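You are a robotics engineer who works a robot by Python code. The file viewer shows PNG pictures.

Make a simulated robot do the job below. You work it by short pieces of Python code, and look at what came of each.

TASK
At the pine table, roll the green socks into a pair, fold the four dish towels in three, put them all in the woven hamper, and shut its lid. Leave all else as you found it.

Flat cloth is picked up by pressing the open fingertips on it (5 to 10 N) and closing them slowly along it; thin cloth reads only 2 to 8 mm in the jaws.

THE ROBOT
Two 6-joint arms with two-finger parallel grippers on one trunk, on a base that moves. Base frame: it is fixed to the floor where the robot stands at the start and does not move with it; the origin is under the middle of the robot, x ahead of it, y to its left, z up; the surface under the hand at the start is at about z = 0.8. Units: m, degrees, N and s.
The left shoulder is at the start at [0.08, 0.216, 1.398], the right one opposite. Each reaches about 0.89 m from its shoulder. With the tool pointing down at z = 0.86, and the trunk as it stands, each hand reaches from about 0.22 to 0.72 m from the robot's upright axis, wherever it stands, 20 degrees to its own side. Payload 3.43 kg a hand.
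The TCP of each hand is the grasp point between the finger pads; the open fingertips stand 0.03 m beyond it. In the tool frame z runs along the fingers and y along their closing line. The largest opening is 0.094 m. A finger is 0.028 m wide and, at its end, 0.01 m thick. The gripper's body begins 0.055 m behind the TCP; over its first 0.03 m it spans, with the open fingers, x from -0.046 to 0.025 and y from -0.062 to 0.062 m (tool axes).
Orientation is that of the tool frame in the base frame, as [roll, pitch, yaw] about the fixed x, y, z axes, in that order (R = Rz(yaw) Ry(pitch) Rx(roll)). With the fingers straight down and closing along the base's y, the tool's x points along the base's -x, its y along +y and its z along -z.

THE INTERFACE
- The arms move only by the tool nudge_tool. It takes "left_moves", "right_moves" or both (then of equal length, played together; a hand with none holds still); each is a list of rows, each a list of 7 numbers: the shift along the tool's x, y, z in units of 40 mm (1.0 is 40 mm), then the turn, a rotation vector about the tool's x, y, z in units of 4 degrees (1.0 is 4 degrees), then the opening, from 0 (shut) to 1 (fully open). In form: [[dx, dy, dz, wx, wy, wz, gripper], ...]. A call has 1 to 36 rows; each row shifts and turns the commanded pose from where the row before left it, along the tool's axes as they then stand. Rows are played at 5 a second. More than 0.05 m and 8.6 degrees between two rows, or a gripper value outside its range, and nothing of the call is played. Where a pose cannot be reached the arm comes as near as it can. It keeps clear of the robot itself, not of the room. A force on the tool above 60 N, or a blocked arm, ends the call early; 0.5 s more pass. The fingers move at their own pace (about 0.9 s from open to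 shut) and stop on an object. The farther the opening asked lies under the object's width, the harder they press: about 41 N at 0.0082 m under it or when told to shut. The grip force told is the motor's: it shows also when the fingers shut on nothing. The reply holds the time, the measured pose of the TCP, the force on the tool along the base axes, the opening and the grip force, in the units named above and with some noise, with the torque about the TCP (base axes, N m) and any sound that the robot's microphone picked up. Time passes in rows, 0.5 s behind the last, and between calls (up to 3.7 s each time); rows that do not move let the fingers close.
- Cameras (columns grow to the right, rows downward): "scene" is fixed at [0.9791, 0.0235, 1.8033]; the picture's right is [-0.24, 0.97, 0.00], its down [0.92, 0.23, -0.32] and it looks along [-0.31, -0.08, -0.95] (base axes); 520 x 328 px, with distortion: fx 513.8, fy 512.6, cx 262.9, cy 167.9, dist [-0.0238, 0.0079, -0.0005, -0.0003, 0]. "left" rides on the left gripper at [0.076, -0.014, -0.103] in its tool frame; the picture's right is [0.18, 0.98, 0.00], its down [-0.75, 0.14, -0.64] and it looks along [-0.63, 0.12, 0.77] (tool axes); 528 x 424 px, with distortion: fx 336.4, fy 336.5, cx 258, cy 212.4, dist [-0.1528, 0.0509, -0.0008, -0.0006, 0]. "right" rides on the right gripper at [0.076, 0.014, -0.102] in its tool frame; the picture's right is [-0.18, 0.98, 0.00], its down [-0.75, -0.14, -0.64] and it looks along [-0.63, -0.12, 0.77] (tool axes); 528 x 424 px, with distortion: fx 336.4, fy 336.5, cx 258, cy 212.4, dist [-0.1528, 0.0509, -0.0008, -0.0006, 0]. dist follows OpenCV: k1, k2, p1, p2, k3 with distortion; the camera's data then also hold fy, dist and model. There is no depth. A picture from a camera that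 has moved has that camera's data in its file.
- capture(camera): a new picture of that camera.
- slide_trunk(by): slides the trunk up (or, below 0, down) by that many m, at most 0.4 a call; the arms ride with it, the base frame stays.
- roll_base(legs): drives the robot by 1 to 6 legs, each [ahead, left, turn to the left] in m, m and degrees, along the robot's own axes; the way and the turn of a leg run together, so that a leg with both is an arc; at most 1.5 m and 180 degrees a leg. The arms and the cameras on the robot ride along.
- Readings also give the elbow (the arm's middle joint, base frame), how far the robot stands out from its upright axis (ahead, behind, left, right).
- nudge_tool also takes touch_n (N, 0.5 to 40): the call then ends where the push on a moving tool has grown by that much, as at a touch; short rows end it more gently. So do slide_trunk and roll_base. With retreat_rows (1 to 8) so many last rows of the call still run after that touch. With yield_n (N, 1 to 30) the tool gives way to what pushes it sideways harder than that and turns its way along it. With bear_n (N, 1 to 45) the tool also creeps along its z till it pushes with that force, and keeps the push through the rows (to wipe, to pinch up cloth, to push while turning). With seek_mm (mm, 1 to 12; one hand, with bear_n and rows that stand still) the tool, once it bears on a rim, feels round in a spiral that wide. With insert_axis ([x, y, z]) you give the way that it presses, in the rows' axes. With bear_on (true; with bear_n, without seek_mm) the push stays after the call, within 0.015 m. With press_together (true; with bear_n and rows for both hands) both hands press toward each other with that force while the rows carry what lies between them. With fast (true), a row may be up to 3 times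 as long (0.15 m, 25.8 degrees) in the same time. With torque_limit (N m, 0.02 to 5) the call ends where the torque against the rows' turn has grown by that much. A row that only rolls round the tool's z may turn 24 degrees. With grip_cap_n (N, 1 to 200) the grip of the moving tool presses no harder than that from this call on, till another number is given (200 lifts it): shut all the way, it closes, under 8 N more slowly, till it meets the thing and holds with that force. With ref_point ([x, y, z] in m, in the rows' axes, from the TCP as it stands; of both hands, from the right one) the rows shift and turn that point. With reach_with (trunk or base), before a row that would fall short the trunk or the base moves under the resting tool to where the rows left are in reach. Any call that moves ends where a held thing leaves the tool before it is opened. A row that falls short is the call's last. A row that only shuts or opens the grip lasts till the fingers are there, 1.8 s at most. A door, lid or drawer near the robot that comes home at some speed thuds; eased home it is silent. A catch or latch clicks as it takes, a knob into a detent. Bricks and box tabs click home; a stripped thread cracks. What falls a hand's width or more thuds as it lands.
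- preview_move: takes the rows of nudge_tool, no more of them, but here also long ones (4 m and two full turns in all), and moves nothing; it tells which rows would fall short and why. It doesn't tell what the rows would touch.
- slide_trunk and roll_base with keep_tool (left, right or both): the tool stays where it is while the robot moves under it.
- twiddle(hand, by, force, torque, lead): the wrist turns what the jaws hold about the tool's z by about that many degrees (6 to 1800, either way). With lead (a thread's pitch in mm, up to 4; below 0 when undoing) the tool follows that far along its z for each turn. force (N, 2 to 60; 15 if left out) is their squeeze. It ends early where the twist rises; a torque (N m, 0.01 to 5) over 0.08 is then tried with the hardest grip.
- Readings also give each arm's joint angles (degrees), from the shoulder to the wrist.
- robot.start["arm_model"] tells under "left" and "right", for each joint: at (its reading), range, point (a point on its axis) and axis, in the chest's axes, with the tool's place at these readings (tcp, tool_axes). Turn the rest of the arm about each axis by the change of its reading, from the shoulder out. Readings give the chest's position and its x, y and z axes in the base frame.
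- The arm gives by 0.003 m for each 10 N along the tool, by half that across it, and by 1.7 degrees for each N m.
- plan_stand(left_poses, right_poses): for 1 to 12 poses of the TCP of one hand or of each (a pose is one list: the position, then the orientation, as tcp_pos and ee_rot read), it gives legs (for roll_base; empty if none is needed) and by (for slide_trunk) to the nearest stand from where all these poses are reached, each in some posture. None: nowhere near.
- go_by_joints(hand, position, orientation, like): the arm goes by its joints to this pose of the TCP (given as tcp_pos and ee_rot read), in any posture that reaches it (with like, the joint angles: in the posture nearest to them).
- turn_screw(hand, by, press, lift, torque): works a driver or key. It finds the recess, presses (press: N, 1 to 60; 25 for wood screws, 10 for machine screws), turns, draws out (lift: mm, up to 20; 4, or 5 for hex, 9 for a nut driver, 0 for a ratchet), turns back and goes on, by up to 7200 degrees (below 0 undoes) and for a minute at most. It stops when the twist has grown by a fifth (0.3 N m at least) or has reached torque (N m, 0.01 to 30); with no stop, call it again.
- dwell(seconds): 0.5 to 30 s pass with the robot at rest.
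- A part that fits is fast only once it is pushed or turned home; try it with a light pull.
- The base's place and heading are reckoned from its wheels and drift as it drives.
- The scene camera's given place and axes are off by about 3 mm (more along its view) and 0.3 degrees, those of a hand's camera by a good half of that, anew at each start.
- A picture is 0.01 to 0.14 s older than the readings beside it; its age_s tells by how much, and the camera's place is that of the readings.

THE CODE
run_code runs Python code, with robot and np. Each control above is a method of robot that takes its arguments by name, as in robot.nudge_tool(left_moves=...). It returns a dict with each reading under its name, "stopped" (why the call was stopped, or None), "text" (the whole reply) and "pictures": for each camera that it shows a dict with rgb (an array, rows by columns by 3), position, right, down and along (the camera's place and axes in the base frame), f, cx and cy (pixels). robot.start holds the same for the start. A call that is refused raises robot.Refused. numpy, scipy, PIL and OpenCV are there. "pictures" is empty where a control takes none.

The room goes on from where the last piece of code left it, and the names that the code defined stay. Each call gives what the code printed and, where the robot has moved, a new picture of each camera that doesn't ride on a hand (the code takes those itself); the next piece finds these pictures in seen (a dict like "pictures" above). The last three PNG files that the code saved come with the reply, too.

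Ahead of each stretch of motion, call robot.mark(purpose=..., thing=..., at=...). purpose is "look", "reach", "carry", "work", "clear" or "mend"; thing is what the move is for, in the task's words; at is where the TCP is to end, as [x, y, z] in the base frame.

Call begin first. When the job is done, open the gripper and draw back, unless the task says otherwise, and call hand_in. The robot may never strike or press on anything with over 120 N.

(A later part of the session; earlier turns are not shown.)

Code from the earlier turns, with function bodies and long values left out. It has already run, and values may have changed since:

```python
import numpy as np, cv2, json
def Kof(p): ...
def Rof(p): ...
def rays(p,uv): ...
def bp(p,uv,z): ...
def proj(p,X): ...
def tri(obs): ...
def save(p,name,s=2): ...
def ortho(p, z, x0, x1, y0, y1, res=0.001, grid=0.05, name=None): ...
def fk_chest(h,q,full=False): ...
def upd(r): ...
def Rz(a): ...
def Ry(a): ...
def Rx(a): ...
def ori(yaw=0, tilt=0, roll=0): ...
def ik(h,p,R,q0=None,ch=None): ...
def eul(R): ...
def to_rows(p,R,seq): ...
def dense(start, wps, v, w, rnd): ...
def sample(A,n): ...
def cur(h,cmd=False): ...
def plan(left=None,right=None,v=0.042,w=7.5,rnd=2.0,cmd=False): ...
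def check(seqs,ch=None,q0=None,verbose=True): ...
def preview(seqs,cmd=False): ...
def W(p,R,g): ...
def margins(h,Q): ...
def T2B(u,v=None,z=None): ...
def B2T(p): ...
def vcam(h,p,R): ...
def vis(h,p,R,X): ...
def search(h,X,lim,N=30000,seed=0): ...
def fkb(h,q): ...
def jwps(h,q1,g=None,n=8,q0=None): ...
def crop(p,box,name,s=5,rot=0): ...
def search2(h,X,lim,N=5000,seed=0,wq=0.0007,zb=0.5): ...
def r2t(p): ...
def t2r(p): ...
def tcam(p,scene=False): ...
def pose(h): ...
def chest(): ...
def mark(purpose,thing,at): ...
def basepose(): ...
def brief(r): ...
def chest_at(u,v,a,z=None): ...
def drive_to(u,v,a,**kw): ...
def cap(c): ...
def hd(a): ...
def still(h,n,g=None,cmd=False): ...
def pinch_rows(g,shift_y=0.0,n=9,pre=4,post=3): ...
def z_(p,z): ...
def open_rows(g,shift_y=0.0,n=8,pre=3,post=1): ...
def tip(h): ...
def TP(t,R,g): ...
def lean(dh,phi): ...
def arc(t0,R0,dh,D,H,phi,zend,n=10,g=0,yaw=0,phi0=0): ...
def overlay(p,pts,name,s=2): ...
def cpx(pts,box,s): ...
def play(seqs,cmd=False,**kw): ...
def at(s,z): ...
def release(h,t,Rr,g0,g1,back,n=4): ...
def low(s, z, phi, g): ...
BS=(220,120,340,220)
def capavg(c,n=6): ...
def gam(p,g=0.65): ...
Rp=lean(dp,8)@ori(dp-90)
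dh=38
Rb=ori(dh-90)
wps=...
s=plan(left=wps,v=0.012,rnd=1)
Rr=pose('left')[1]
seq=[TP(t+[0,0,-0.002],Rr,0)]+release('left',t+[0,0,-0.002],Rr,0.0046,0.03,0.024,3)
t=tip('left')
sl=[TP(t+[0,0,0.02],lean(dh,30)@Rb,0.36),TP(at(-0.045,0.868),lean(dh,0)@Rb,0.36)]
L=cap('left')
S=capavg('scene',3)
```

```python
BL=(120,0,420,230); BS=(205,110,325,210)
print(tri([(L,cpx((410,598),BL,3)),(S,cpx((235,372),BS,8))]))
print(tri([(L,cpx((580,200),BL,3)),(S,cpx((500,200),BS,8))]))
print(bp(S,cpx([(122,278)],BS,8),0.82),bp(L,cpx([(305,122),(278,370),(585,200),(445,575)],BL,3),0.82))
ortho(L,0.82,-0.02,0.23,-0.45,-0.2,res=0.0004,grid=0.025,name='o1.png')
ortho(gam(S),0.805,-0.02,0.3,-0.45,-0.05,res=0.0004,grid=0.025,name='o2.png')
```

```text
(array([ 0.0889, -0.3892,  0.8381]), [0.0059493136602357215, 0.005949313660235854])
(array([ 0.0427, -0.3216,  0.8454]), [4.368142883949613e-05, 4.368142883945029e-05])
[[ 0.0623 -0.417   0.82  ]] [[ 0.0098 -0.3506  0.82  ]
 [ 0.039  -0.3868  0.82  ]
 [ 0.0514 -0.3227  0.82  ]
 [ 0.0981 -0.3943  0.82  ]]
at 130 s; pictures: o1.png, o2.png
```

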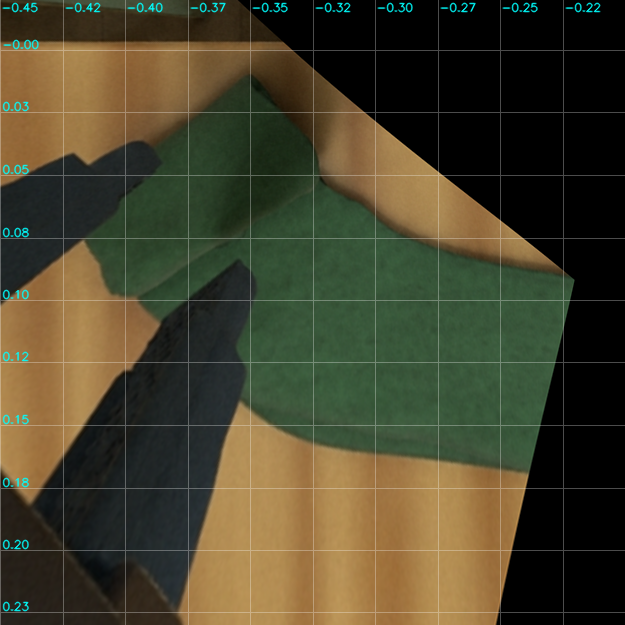

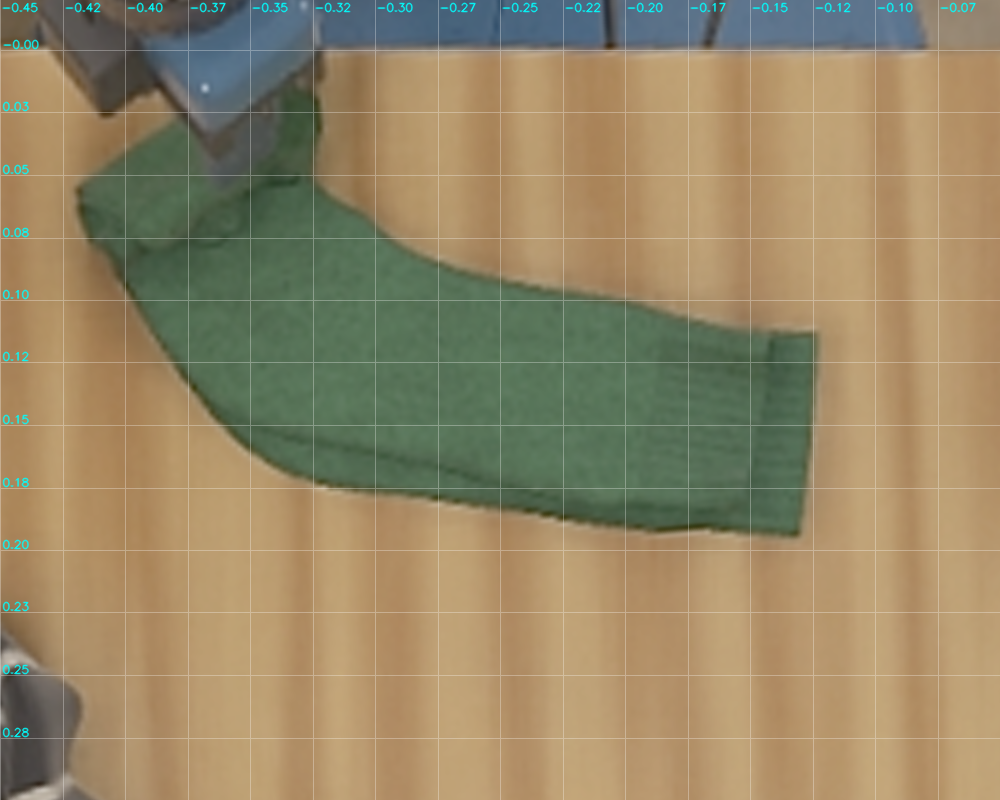

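```python
F1=np.array([0.036,-0.384,0]); dh=38; d=hd(dh); Rb=ori(dh-90); gb=0.034
Rg=lean(dh,-3)@Rb; tg=at(0.009,0.810)
sl=[TP(at(0.009,0.845),Rg,gb/0.094),TP(tg,Rg,gb/0.094)]
r=play(plan(left=sl,v=0.015,rnd=1))
mark('work','roll the green socks',at(0.085,0.85))
seq=[TP(tg+0.004*d*(1-g/gb),Rg,g/0.094) for g in np.linspace(gb,0.012,5)[1:]]+[TP(tg+0.004*d,Rg,0)]*4
r=play({'left':seq},cmd=True); print(tip('left'))
L=cap('left'); crop(L,BL,'l.png',3)
```

```text
t 131.5 stopped: None
  left [ 0.0416 -0.3799  0.8414] z [ 0.04  0.03 -1.  ] y [0.79 0.61 0.05] F [ 0.9 -0.9  4. ] gap 0.0336 gf 0.0 q [-54, 8, 0, 90, -3, -98, 10]
  right [ 0.169  -0.6803  1.04  ] z [ 0.33 -0.09 -0.94] y [ 0.26  0.97 -0.  ] F [ 0.3  1.6 -0.9] gap 0.0464 gf 0.0 q [24, 13, 0, 118, 7, -112, -15]
  base [-0.261 -0.227 -9.5  ] chest z 1.3981
t 134.7 stopped: None
  left [ 0.0444 -0.3779  0.8419] z [ 0.04  0.03 -1.  ] y [0.79 0.61 0.05] F [-0.5 -2.   3.2] gap 0.0067 gf 19.9 q [-53, 7, 0, 90, -3, -98, 10]
  right [ 0.1689 -0.6803  1.04  ] z [ 0.33 -0.09 -0.94] y [ 0.26  0.97 -0.  ] F [ 0.2  1.6 -0.9] gap 0.0464 gf 0.0 q [24, 13, 0, 118, 7, -112, -15]
  base [-0.261 -0.227 -9.5  ] chest z 1.398
[ 0.0455 -0.377   0.8119]
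at 135 s; pictures: scene, l.png
```

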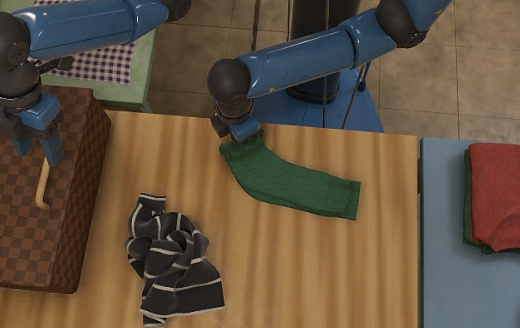

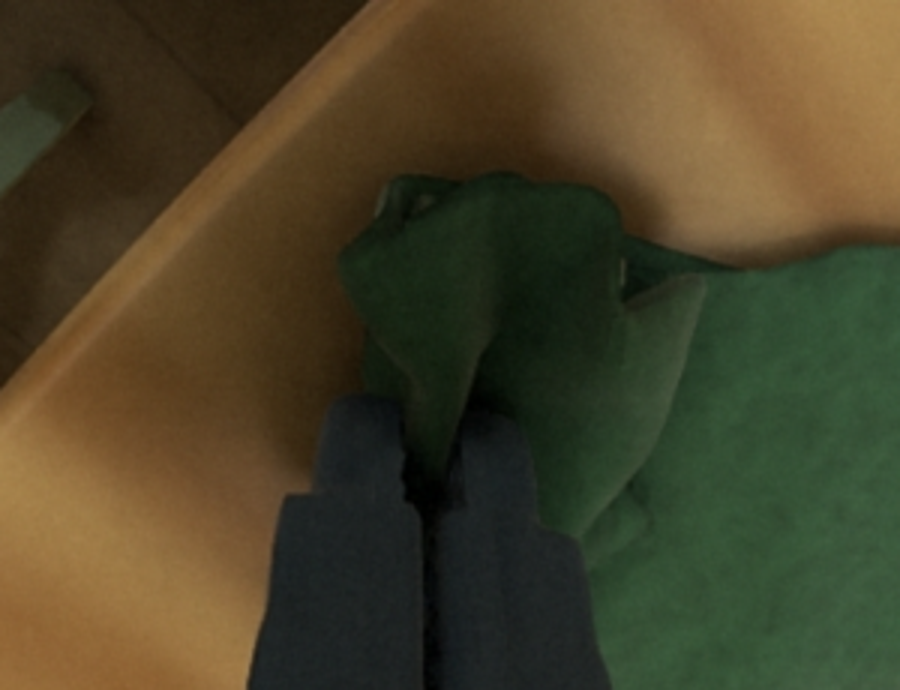

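```python
wps=[TP(at(0.018,0.832),lean(dh,14)@Rb,0),TP(at(0.036,0.849),lean(dh,40)@Rb,0),TP(at(0.056,0.846),lean(dh,60)@Rb,0),TP(at(0.074,0.833),lean(dh,62)@Rb,0),TP(at(0.086,0.824),lean(dh,60)@Rb,0)]
s=plan(left=wps,v=0.012,w=7,rnd=1); s['left']=still('left',1,0)+s['left']
r=play(s); print(tip('left'))
L=cap('left'); crop(L,BL,'l.png',3); S=capavg('scene',3); crop(gam(S),BS,'s.png',8)
```

```text
t 142.2 stopped: None
  left [ 0.124  -0.3143  0.8383] z [-0.68 -0.53 -0.5 ] y [ 0.39  0.31 -0.86] F [ 0.9 -0.7 -0.2] gap 0.0061 gf 18.2 q [-14, 20, 0, 54, 52, -104, -30]
  right [ 0.1692 -0.6803  1.0399] z [ 0.33 -0.09 -0.94] y [ 0.26  0.97 -0.  ] F [-0.3  1.3 -1.3] gap 0.0464 gf 0.1 q [24, 13, 0, 118, 7, -112, -15]
  base [-0.261 -0.227 -9.5  ] chest z 1.398
[ 0.1035 -0.3302  0.8232]
at 142 s; pictures: scene, l.png, s.png
```

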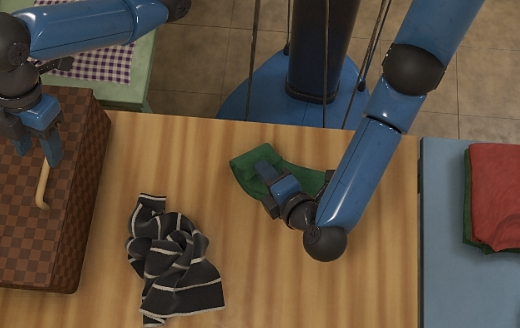

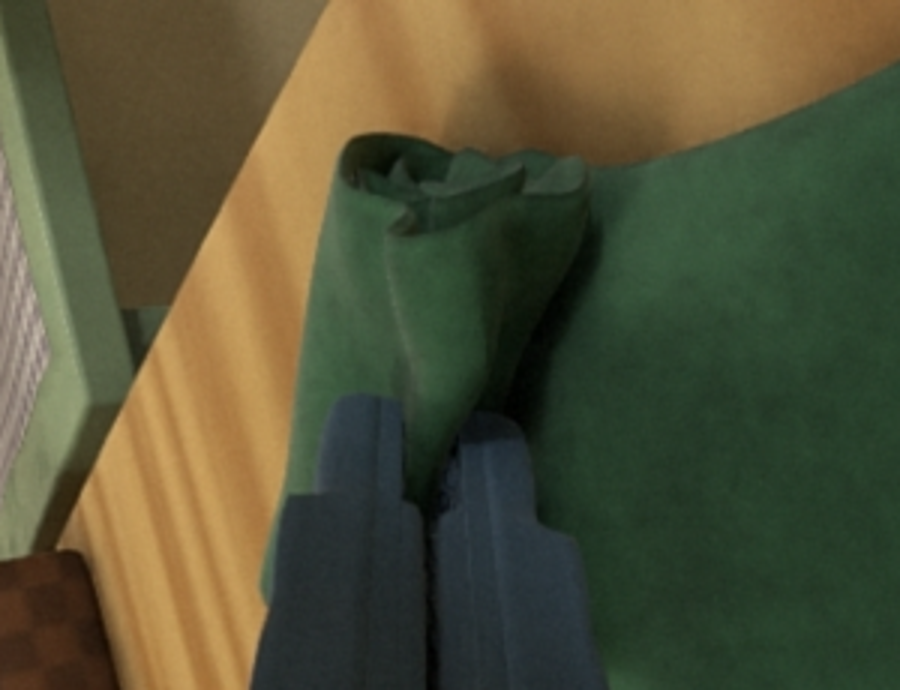

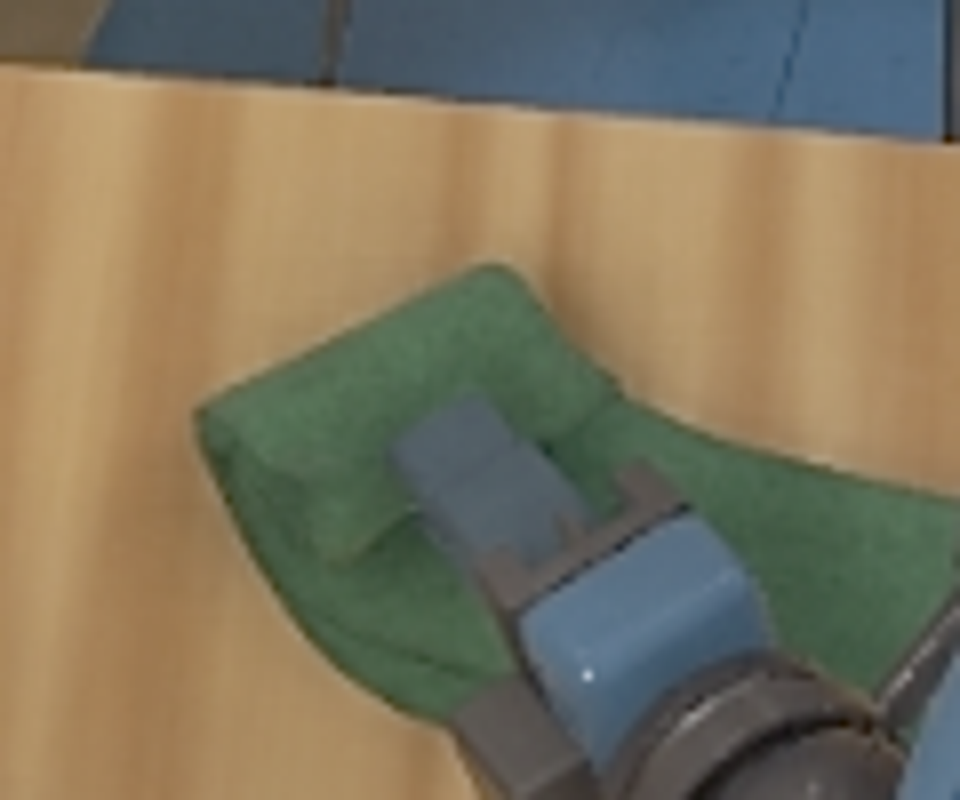

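```python
t=tip('left'); Rr=lean(dh,56)@Rb; t=t+[0,0,-0.003]
seq=[TP(t,Rr,0)]+release('left',t,Rr,0.0061,0.03,0.022,3)
r=play({'left':seq},quiet=True)
L=cap('left'); crop(L,BL,'l0.png',3)
t=tip('left'); dh2=50
sl=[TP(t+[0,0,0.025]+0.004*d,lean(dh,40)@Rb,0.36),TP(at(0.075,0.875),lean(dh2,12)@ori(dh2-90),0.36),TP(at(0.045,0.866),lean(dh2,-8)@ori(dh2-90),0.36)]
mark('reach','the rolled end of the green socks',sl[-1][0])
r=play(plan(left=sl,v=0.03,rnd=1.5))
L=cap('left'); crop(L,BL,'l.png',3); S=capavg('scene',3); crop(gam(S),BS,'s.png',8)
```

```text
t 146.8 stopped: None
  left [ 0.0683 -0.3598  0.8961] z [ 0.09  0.11 -0.99] y [0.63 0.76 0.14] F [ 1.7 -0.5 -0.4] gap 0.0331 gf 0.1 q [-52, 9, 0, 98, -8, -109, 18]
  right [ 0.1692 -0.6802  1.0399] z [ 0.33 -0.09 -0.94] y [ 0.26  0.97 -0.  ] F [-0.2  1.3 -1.4] gap 0.0464 gf 0.1 q [24, 13, 0, 118, 7, -112, -15]
  base [-0.261 -0.227 -9.5  ] chest z 1.398
at 147 s; pictures: scene, l0.png, l.png, s.png
```

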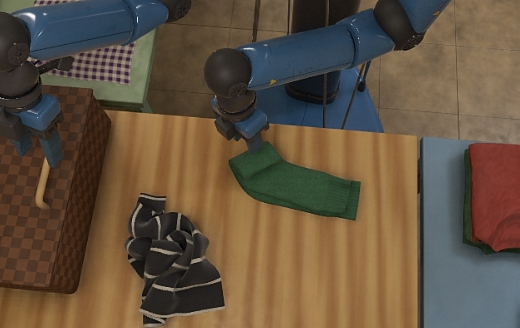

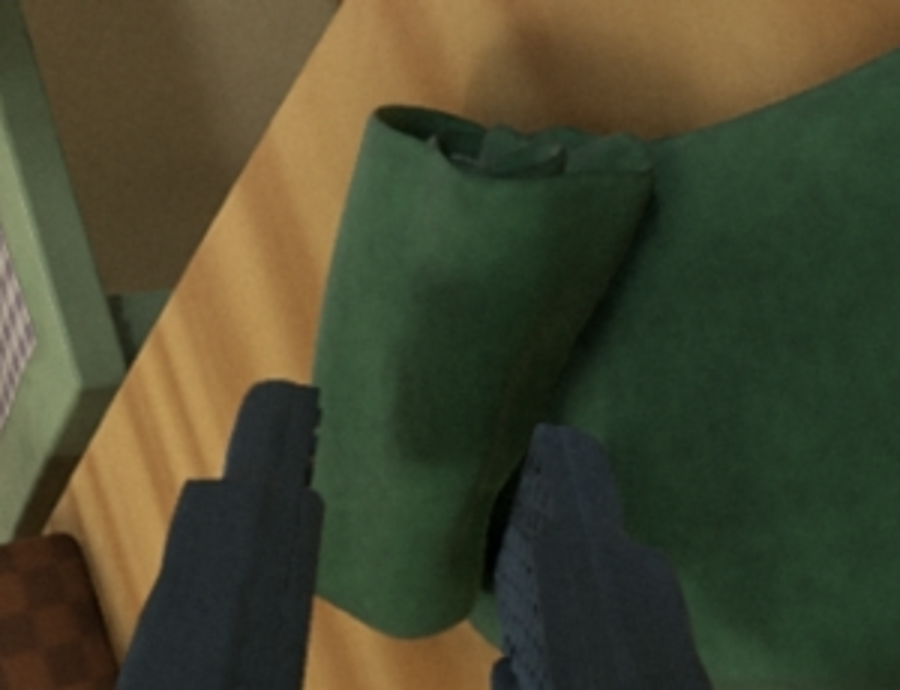

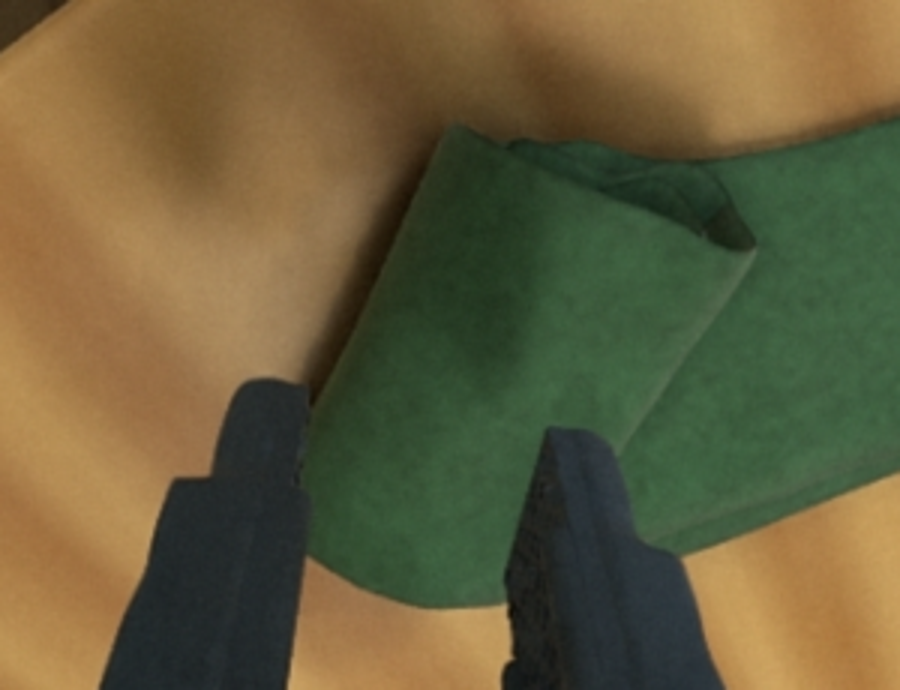

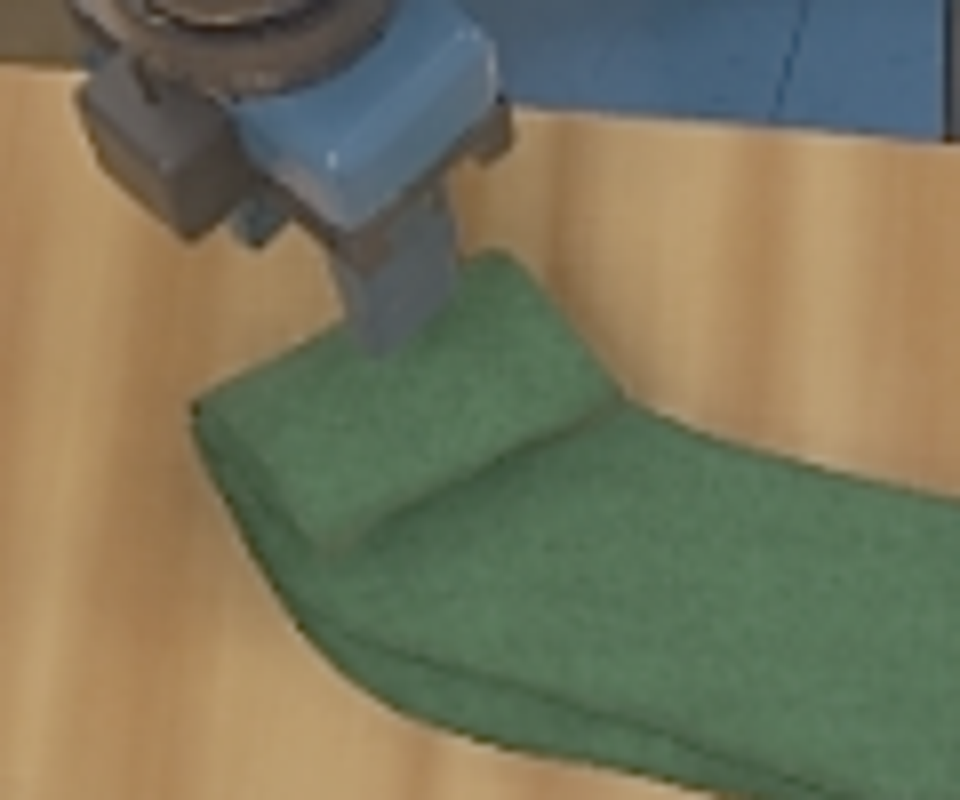

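```python
print(tri([(L,cpx((755,248),BL,3)),(S,cpx((618,392),BS,8))]))
print(tri([(L,cpx((455,126),BL,3)),(S,cpx((495,252),BS,8))]))
print(bp(S,cpx([(195,405),(495,252),(618,392),(325,552)],BS,8),0.822))
ortho(gam(S),0.805,-0.02,0.3,-0.45,-0.05,res=0.0004,grid=0.025,name='o2.png')
```

```text
(array([ 0.0864, -0.2888,  0.8309]), [0.0007804304323123382, 0.0007804304323123884])
(array([ 0.0455, -0.3244,  0.8163]), [0.0019452828360003332, 0.001945282836000294])
[[ 0.0958 -0.3944  0.822 ]
 [ 0.0476 -0.3223  0.822 ]
 [ 0.0829 -0.288   0.822 ]
 [ 0.1318 -0.3577  0.822 ]]
at 147 s; pictures: o2.png
```

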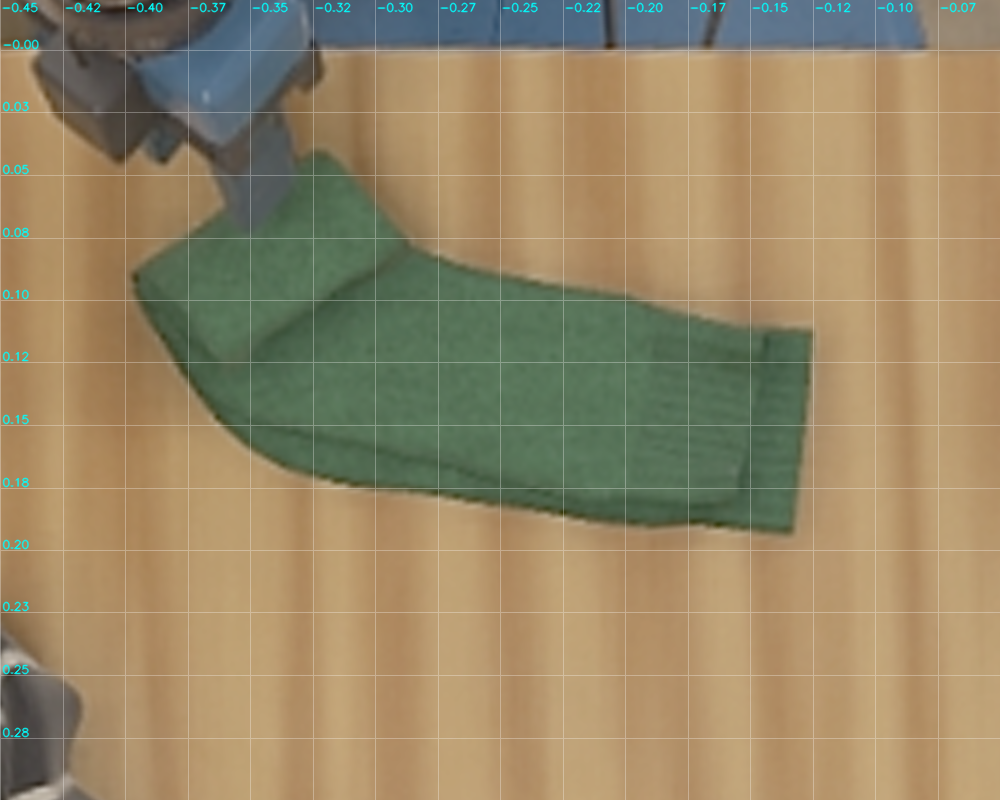

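```python
def bite(F,dh,phi=-8,gb=0.034,z=0.811,s0=0.009):
    d=hd(dh); Rg=lean(dh,phi)@ori(dh-90); tg=z_(np.array([F[0],F[1],0])+s0*d,z)
    sl=[TP(tg-0.036*Rg[:,2],Rg,gb/0.094),TP(tg,Rg,gb/0.094)]
    s=plan(left=sl,v=0.016,rnd=1)
    s['left']+=[TP(tg+0.004*d*(1-g/gb),Rg,g/0.094) for g in np.linspace(gb,0.014,5)[1:]]+[TP(tg+0.004*d,Rg,0)]*4
    return play(s)
def flip(dh0,dh1,tend,H,phi1=60):
    t0=tip('left'); tend=np.array(tend,float); wps=[]
    for f,hz,ph in [(0.08,0.5,0.25),(0.32,1.0,0.68),(0.6,0.92,1.0),(0.84,0.4,1.03),(1,0,1)]:
        t=t0+(tend-t0)*f; t[2]=(t0[2] if f<0.2 else tend[2])*(1-hz)+H*hz; a=dh0+(dh1-dh0)*min(1,f*1.15)
        wps.append(TP(t,lean(a,phi1*ph)@ori(a-90),0))
    mark('work','roll the green socks',wps[-1][0])
    s=plan(left=wps,v=0.014,w=7.5,rnd=1)
    return play(s)
r=bite((0.070,-0.360),35,phi=-7)
L=cap('left'); crop(L,BL,'l0.png',3)
```

```text
t 150.2 stopped: None
  left [ 0.0773 -0.3552  0.8439] z [ 0.1   0.07 -0.99] y [0.81 0.57 0.13] F [-0.9 -1.   9.4] gap 0.0052 gf 4.1 q [-50, 7, 0, 90, -7, -98, 3]
  right [ 0.1685 -0.6802  1.0402] z [ 0.33 -0.09 -0.94] y [ 0.26  0.97 -0.  ] F [-0.2 -0.4 -0.5] gap 0.0464 gf 0.2 q [24, 13, 0, 118, 7, -112, -15]
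  base [-0.261 -0.227 -9.5  ] chest z 1.398
at 150 s; pictures: scene, l0.png
```

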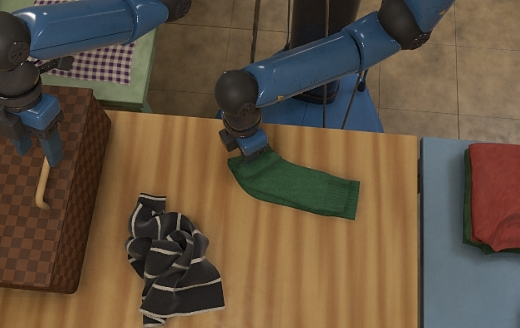

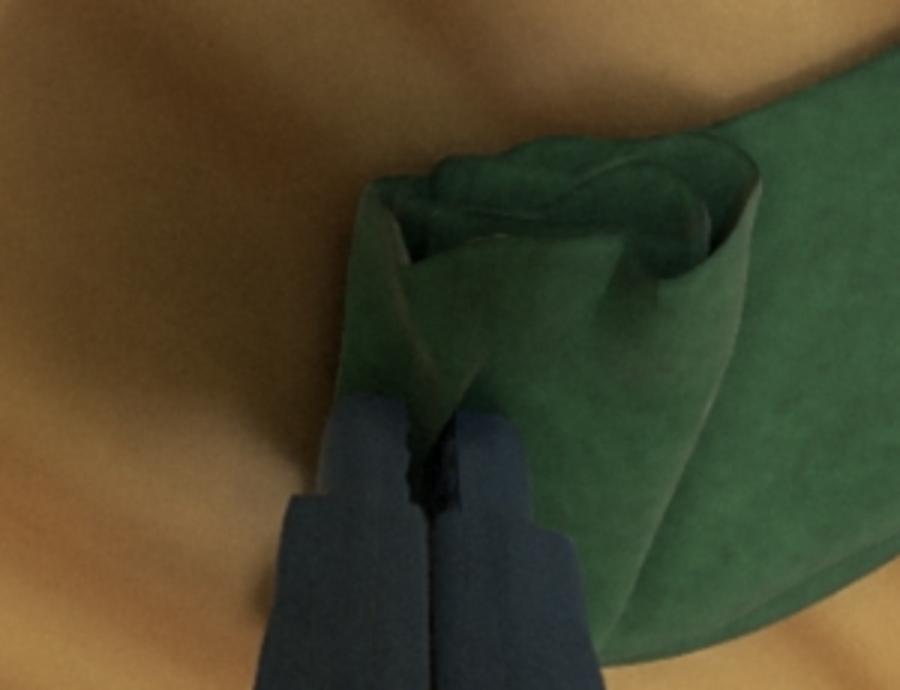

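```python
r=play({'left':[TP(tip('left')+[0,0,0.001],pose('left')[1],0)]*2},quiet=True)
r=flip(35,82,(0.136,-0.256,0.826),0.862); print(tip('left'))
L=cap('left'); crop(L,BL,'l.png',3); S=capavg('scene',3); BS=(215,115,375,235); crop(gam(S),BS,'s.png',6)
```

```text
t 154.8 stopped: None
  left [ 0.1396 -0.2298  0.8376] z [-0.12 -0.86 -0.5 ] y [ 0.07  0.5  -0.86] F [ 2.2 -2.1 -1.2] gap 0.0023 gf 40.6 q [4, -4, 0, 84, 60, -87, -10]
  right [ 0.1692 -0.6802  1.0399] z [ 0.33 -0.09 -0.94] y [ 0.26  0.97 -0.  ] F [ 0.1 -0.1 -0.2] gap 0.0464 gf 0.1 q [24, 13, 0, 118, 7, -112, -15]
  base [-0.261 -0.227 -9.5  ] chest z 1.398
[ 0.136  -0.2554  0.8225]
at 155 s; pictures: scene, l.png, s.png
```

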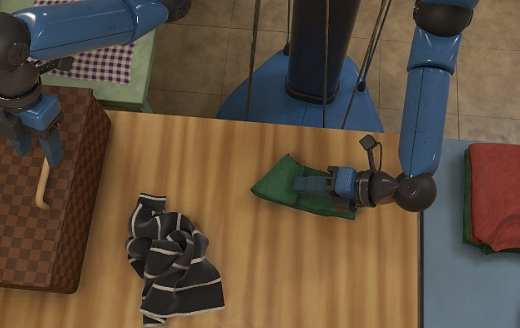

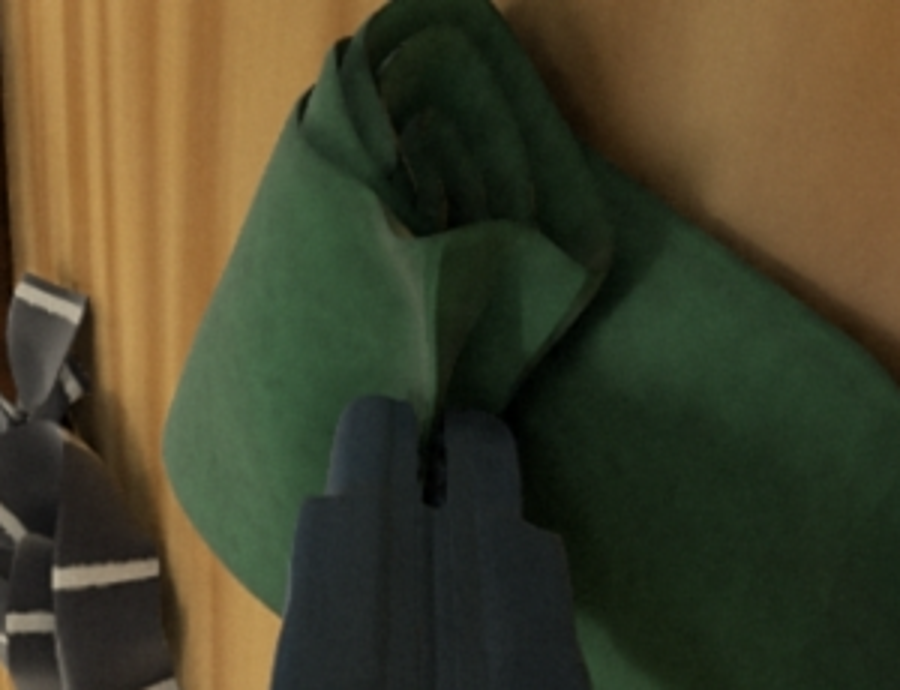

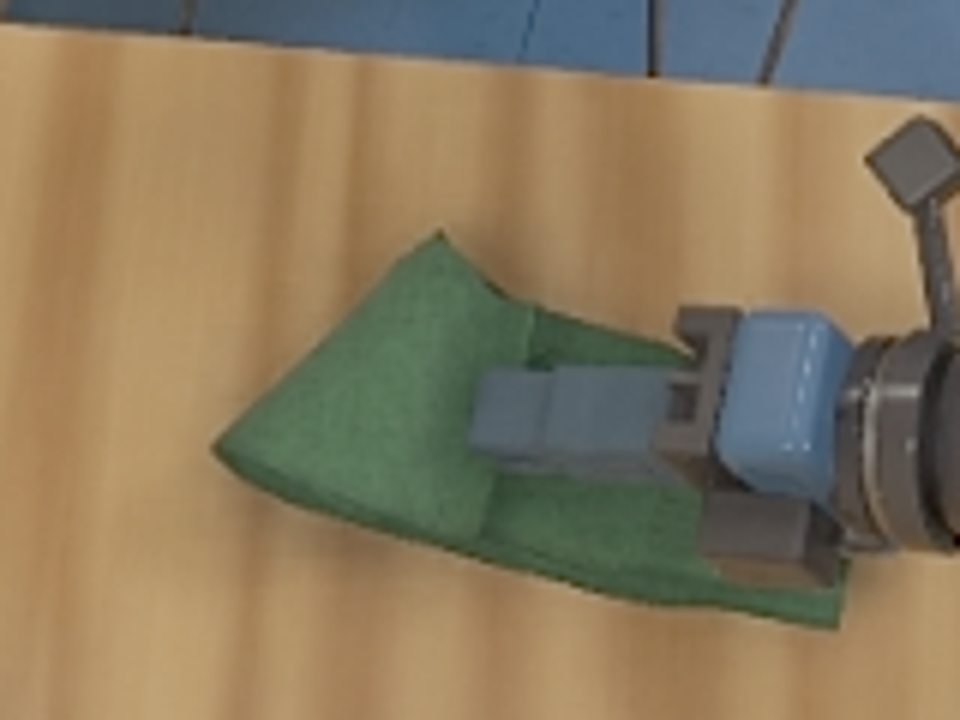

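```python
def letgo_and_back(dh,tb,dh2,phi2=-10):
    t=tip('left'); Rr=lean(dh,56)@ori(dh-90)
    seq=[TP(t,Rr,0)]+release('left',t,Rr,0.004,0.03,0.02,2)
    t=seq[-1][0]+0.03*Rr[:,2]; tb=np.array(tb,float)
    sl=[TP(t+[0,0,0.025]+0.004*hd(dh),lean(dh,40)@ori(dh-90),0.36),TP(z_(0.4*t+0.6*tb,0.882),lean(dh2,12)@ori(dh2-90),0.36),TP(tb,lean(dh2,phi2)@ori(dh2-90),0.36)]
    A=dense(seq[-1],sl,0.03,7.5,1.0); seq+=sample(A,int(np.ceil((len(A)-1)/20)))
    mark('reach','the rolled end of the green socks',sl[-1][0])
    return play({'left':seq})
r=letgo_and_back(82,(0.118,-0.32,0.872),66)
L=cap('left'); crop(L,BL,'l.png',3); S=capavg('scene',3); crop(gam(S),BS,'s.png',6)
ortho(gam(S),0.82,-0.02,0.3,-0.45,-0.05,res=0.0004,grid=0.025,name='o2.png')
```

```text
t 158.7 stopped: None
  left [ 0.1161 -0.3253  0.9021] z [ 0.07  0.16 -0.99] y [0.4  0.9  0.17] F [ 1.3 -0.1  1.1] gap 0.0333 gf 0.0 q [-44, 10, 0, 96, -9, -112, 26]
  right [ 0.169  -0.6802  1.04  ] z [ 0.33 -0.09 -0.94] y [ 0.26  0.97 -0.  ] F [ 0.9 -0.7 -1.7] gap 0.0464 gf 0.0 q [24, 13, 0, 118, 7, -112, -15]
  base [-0.261 -0.227 -9.5  ] chest z 1.398
at 159 s; pictures: scene, l.png, s.png, o2.png
```

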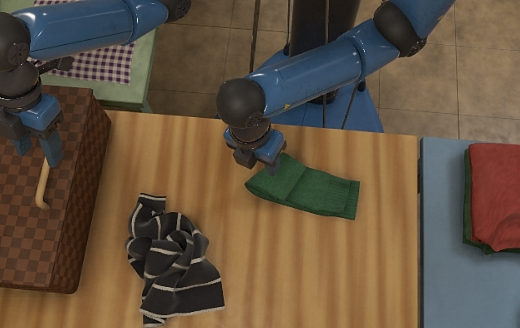

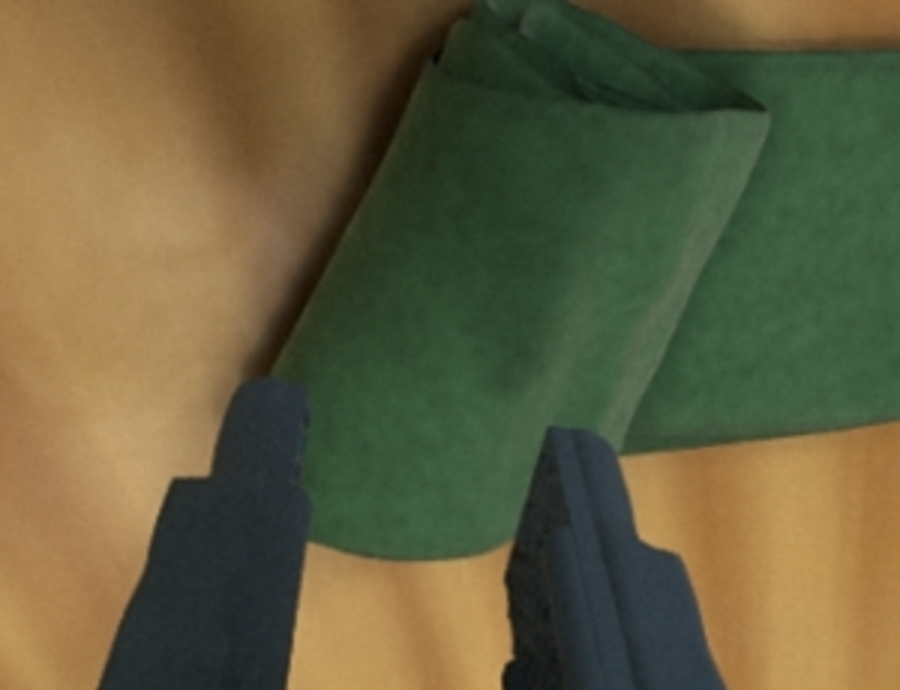

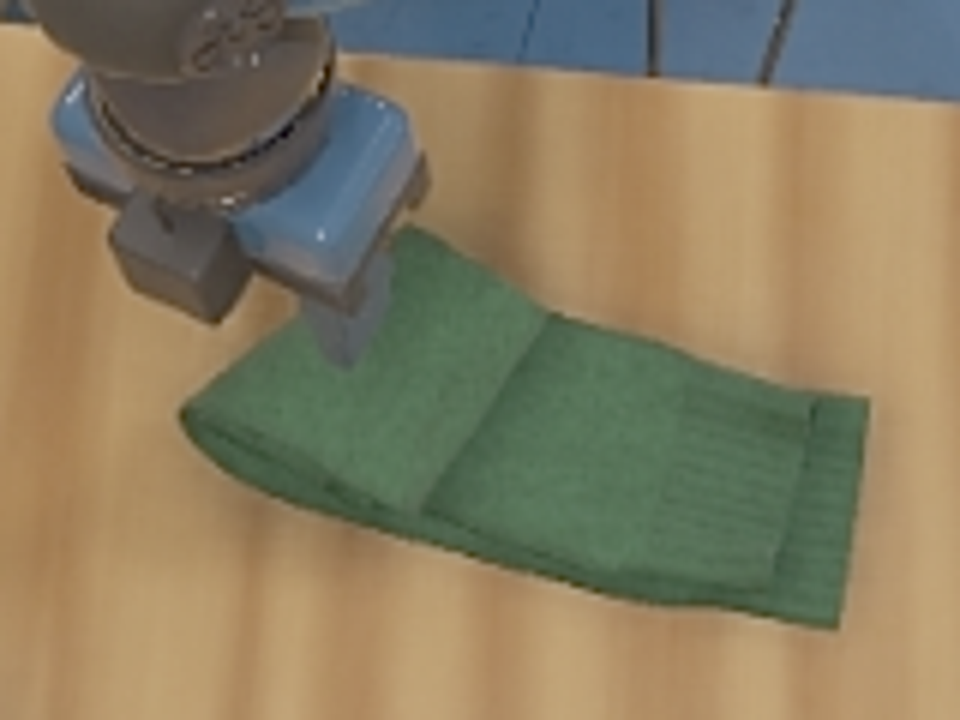

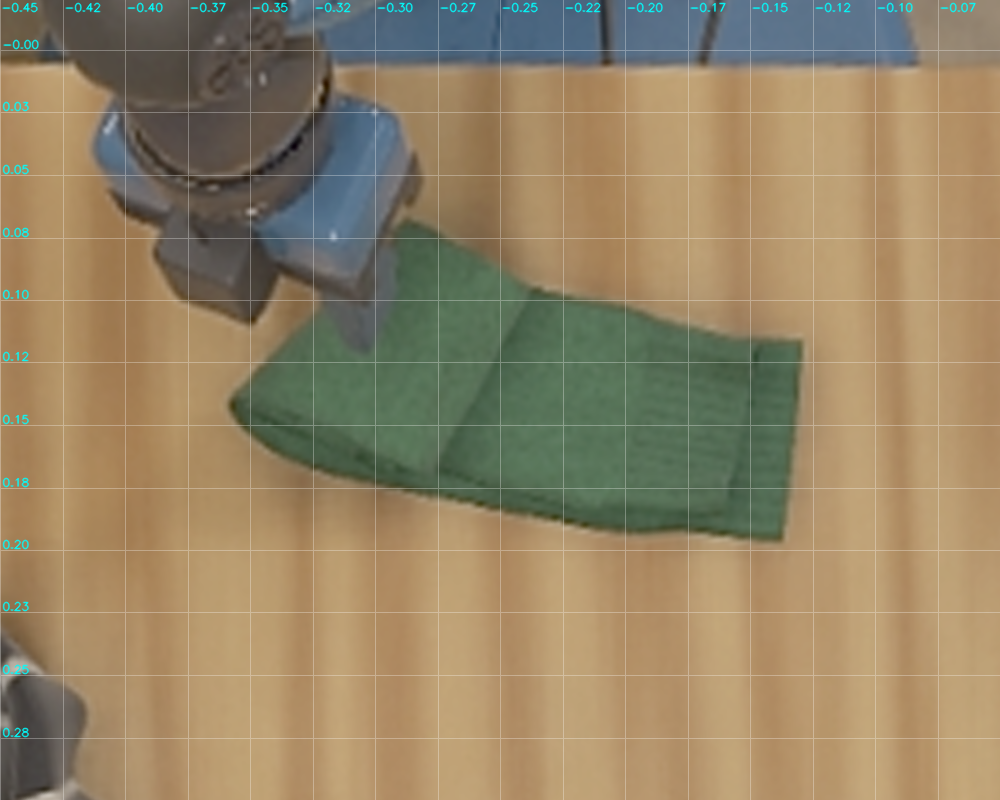

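```python
r=bite((0.105,-0.3225),48,phi=-14,gb=0.036,z=0.8115,s0=0.009)
L=cap('left'); crop(L,BL,'l0.png',3)
if r['left_finger_gap']>0.002:
    r=play({'left':[TP(tip('left')+[0,0,0.001],pose('left')[1],0)]*2},quiet=True)
    r=flip(48,92,(0.146,-0.203,0.829),0.872); print(tip('left'))
    L=cap('left'); crop(L,BL,'l.png',3); S=capavg('scene',3); crop(gam(S),BS,'s.png',6)
```

```text
t 162.4 stopped: None
  left [ 0.1089 -0.3188  0.8426] z [ 0.17  0.18 -0.97] y [0.65 0.72 0.25] F [ 0.1 -2.8  5.4] gap 0.0075 gf 16.7 q [-46, 7, 0, 90, -14, -99, 12]
  right [ 0.1686 -0.6805  1.04  ] z [ 0.33 -0.09 -0.94] y [ 0.26  0.97 -0.  ] F [ 0.9 -0.6 -2. ] gap 0.0464 gf 0.0 q [24, 13, 0, 118, 7, -112, -15]
  base [-0.261 -0.227 -9.5  ] chest z 1.398
t 167.8 stopped: None
  left [ 0.1442 -0.1762  0.8423] z [ 0.03 -0.87 -0.49] y [-0.02  0.49 -0.87] F [ 0.9 -2.5 -0.9] gap 0.0061 gf 10.8 q [15, -9, 0, 89, 60, -88, -10]
  right [ 0.1692 -0.6802  1.0399] z [ 0.33 -0.09 -0.94] y [ 0.26  0.97 -0.  ] F [ 0.7  0.1 -0.9] gap 0.0464 gf 0.0 q [24, 13, 0, 118, 7, -112, -15]
  base [-0.261 -0.227 -9.5  ] chest z 1.398
[ 0.145  -0.2023  0.8275]
at 168 s; pictures: scene, l0.png, l.png, s.png
```

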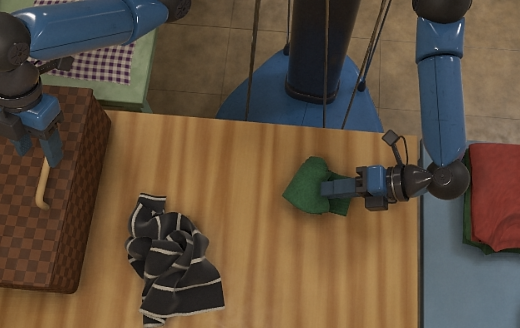

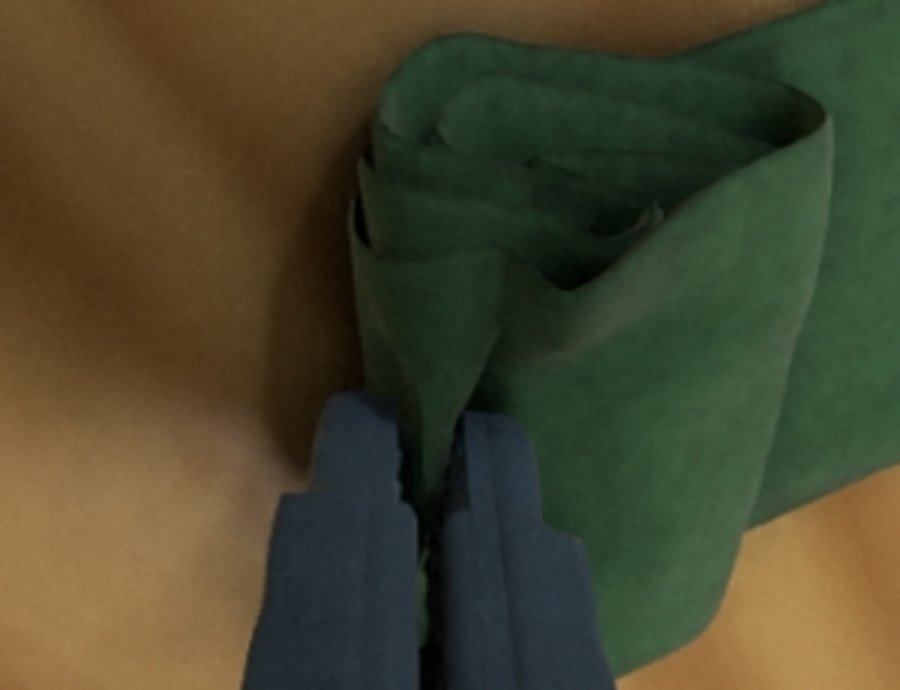

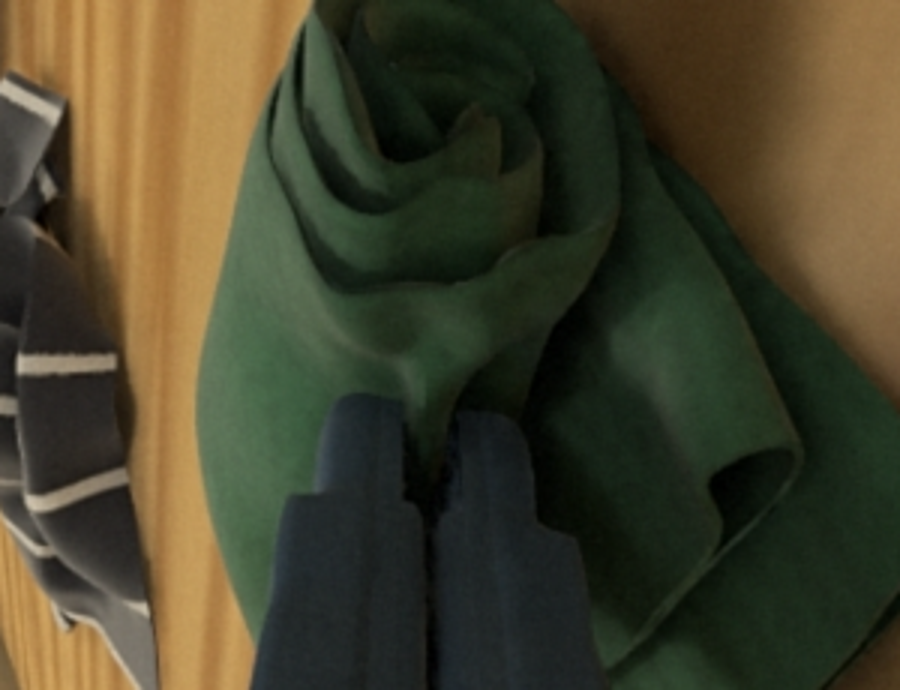

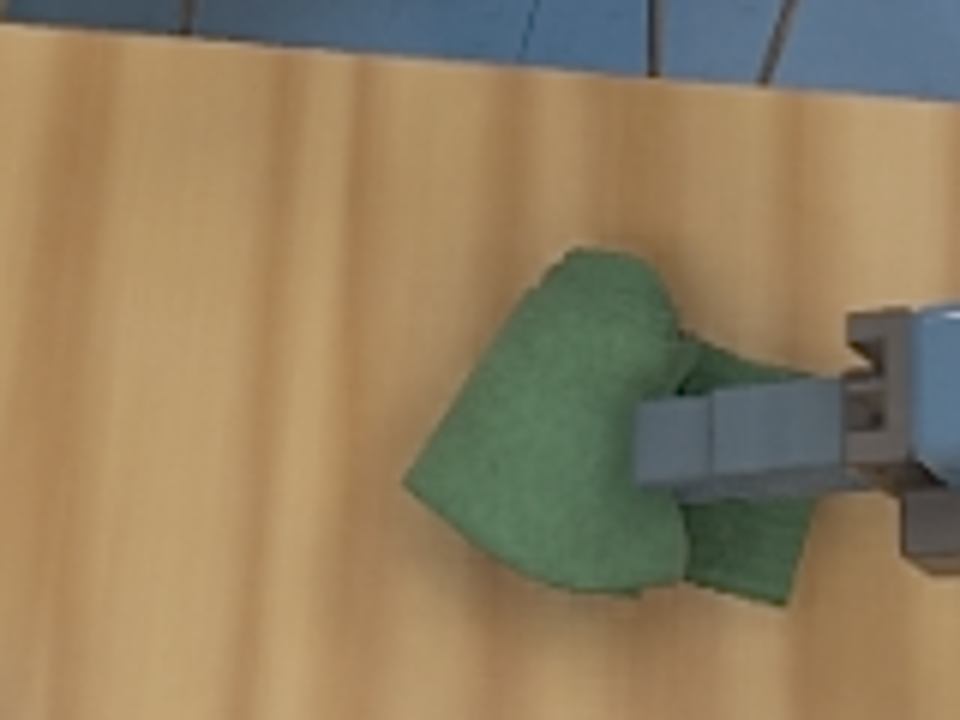

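```python
r=letgo_and_back(92,(0.12,-0.265,0.885),72)
L=cap('left'); crop(L,(120,0,450,260),'l.png',3); S=capavg('scene',3); crop(gam(S),BS,'s.png',6)
ortho(gam(S),0.825,-0.02,0.3,-0.45,-0.05,res=0.0004,grid=0.025,name='o2.png')
```

```text
t 171.9 stopped: None
  left [ 0.1179 -0.2713  0.914 ] z [ 0.06  0.17 -0.98] y [0.3  0.94 0.18] F [1.1 0.2 0.2] gap 0.0331 gf 0.1 q [-38, 5, 0, 105, -10, -115, 26]
  right [ 0.1692 -0.6805  1.0398] z [ 0.33 -0.09 -0.94] y [ 0.26  0.97 -0.  ] F [ 1.2  0.6 -0.5] gap 0.0464 gf 0.0 q [24, 13, 0, 118, 7, -112, -15]
  base [-0.261 -0.227 -9.5  ] chest z 1.398
at 172 s; pictures: scene, l.png, s.png, o2.png
```

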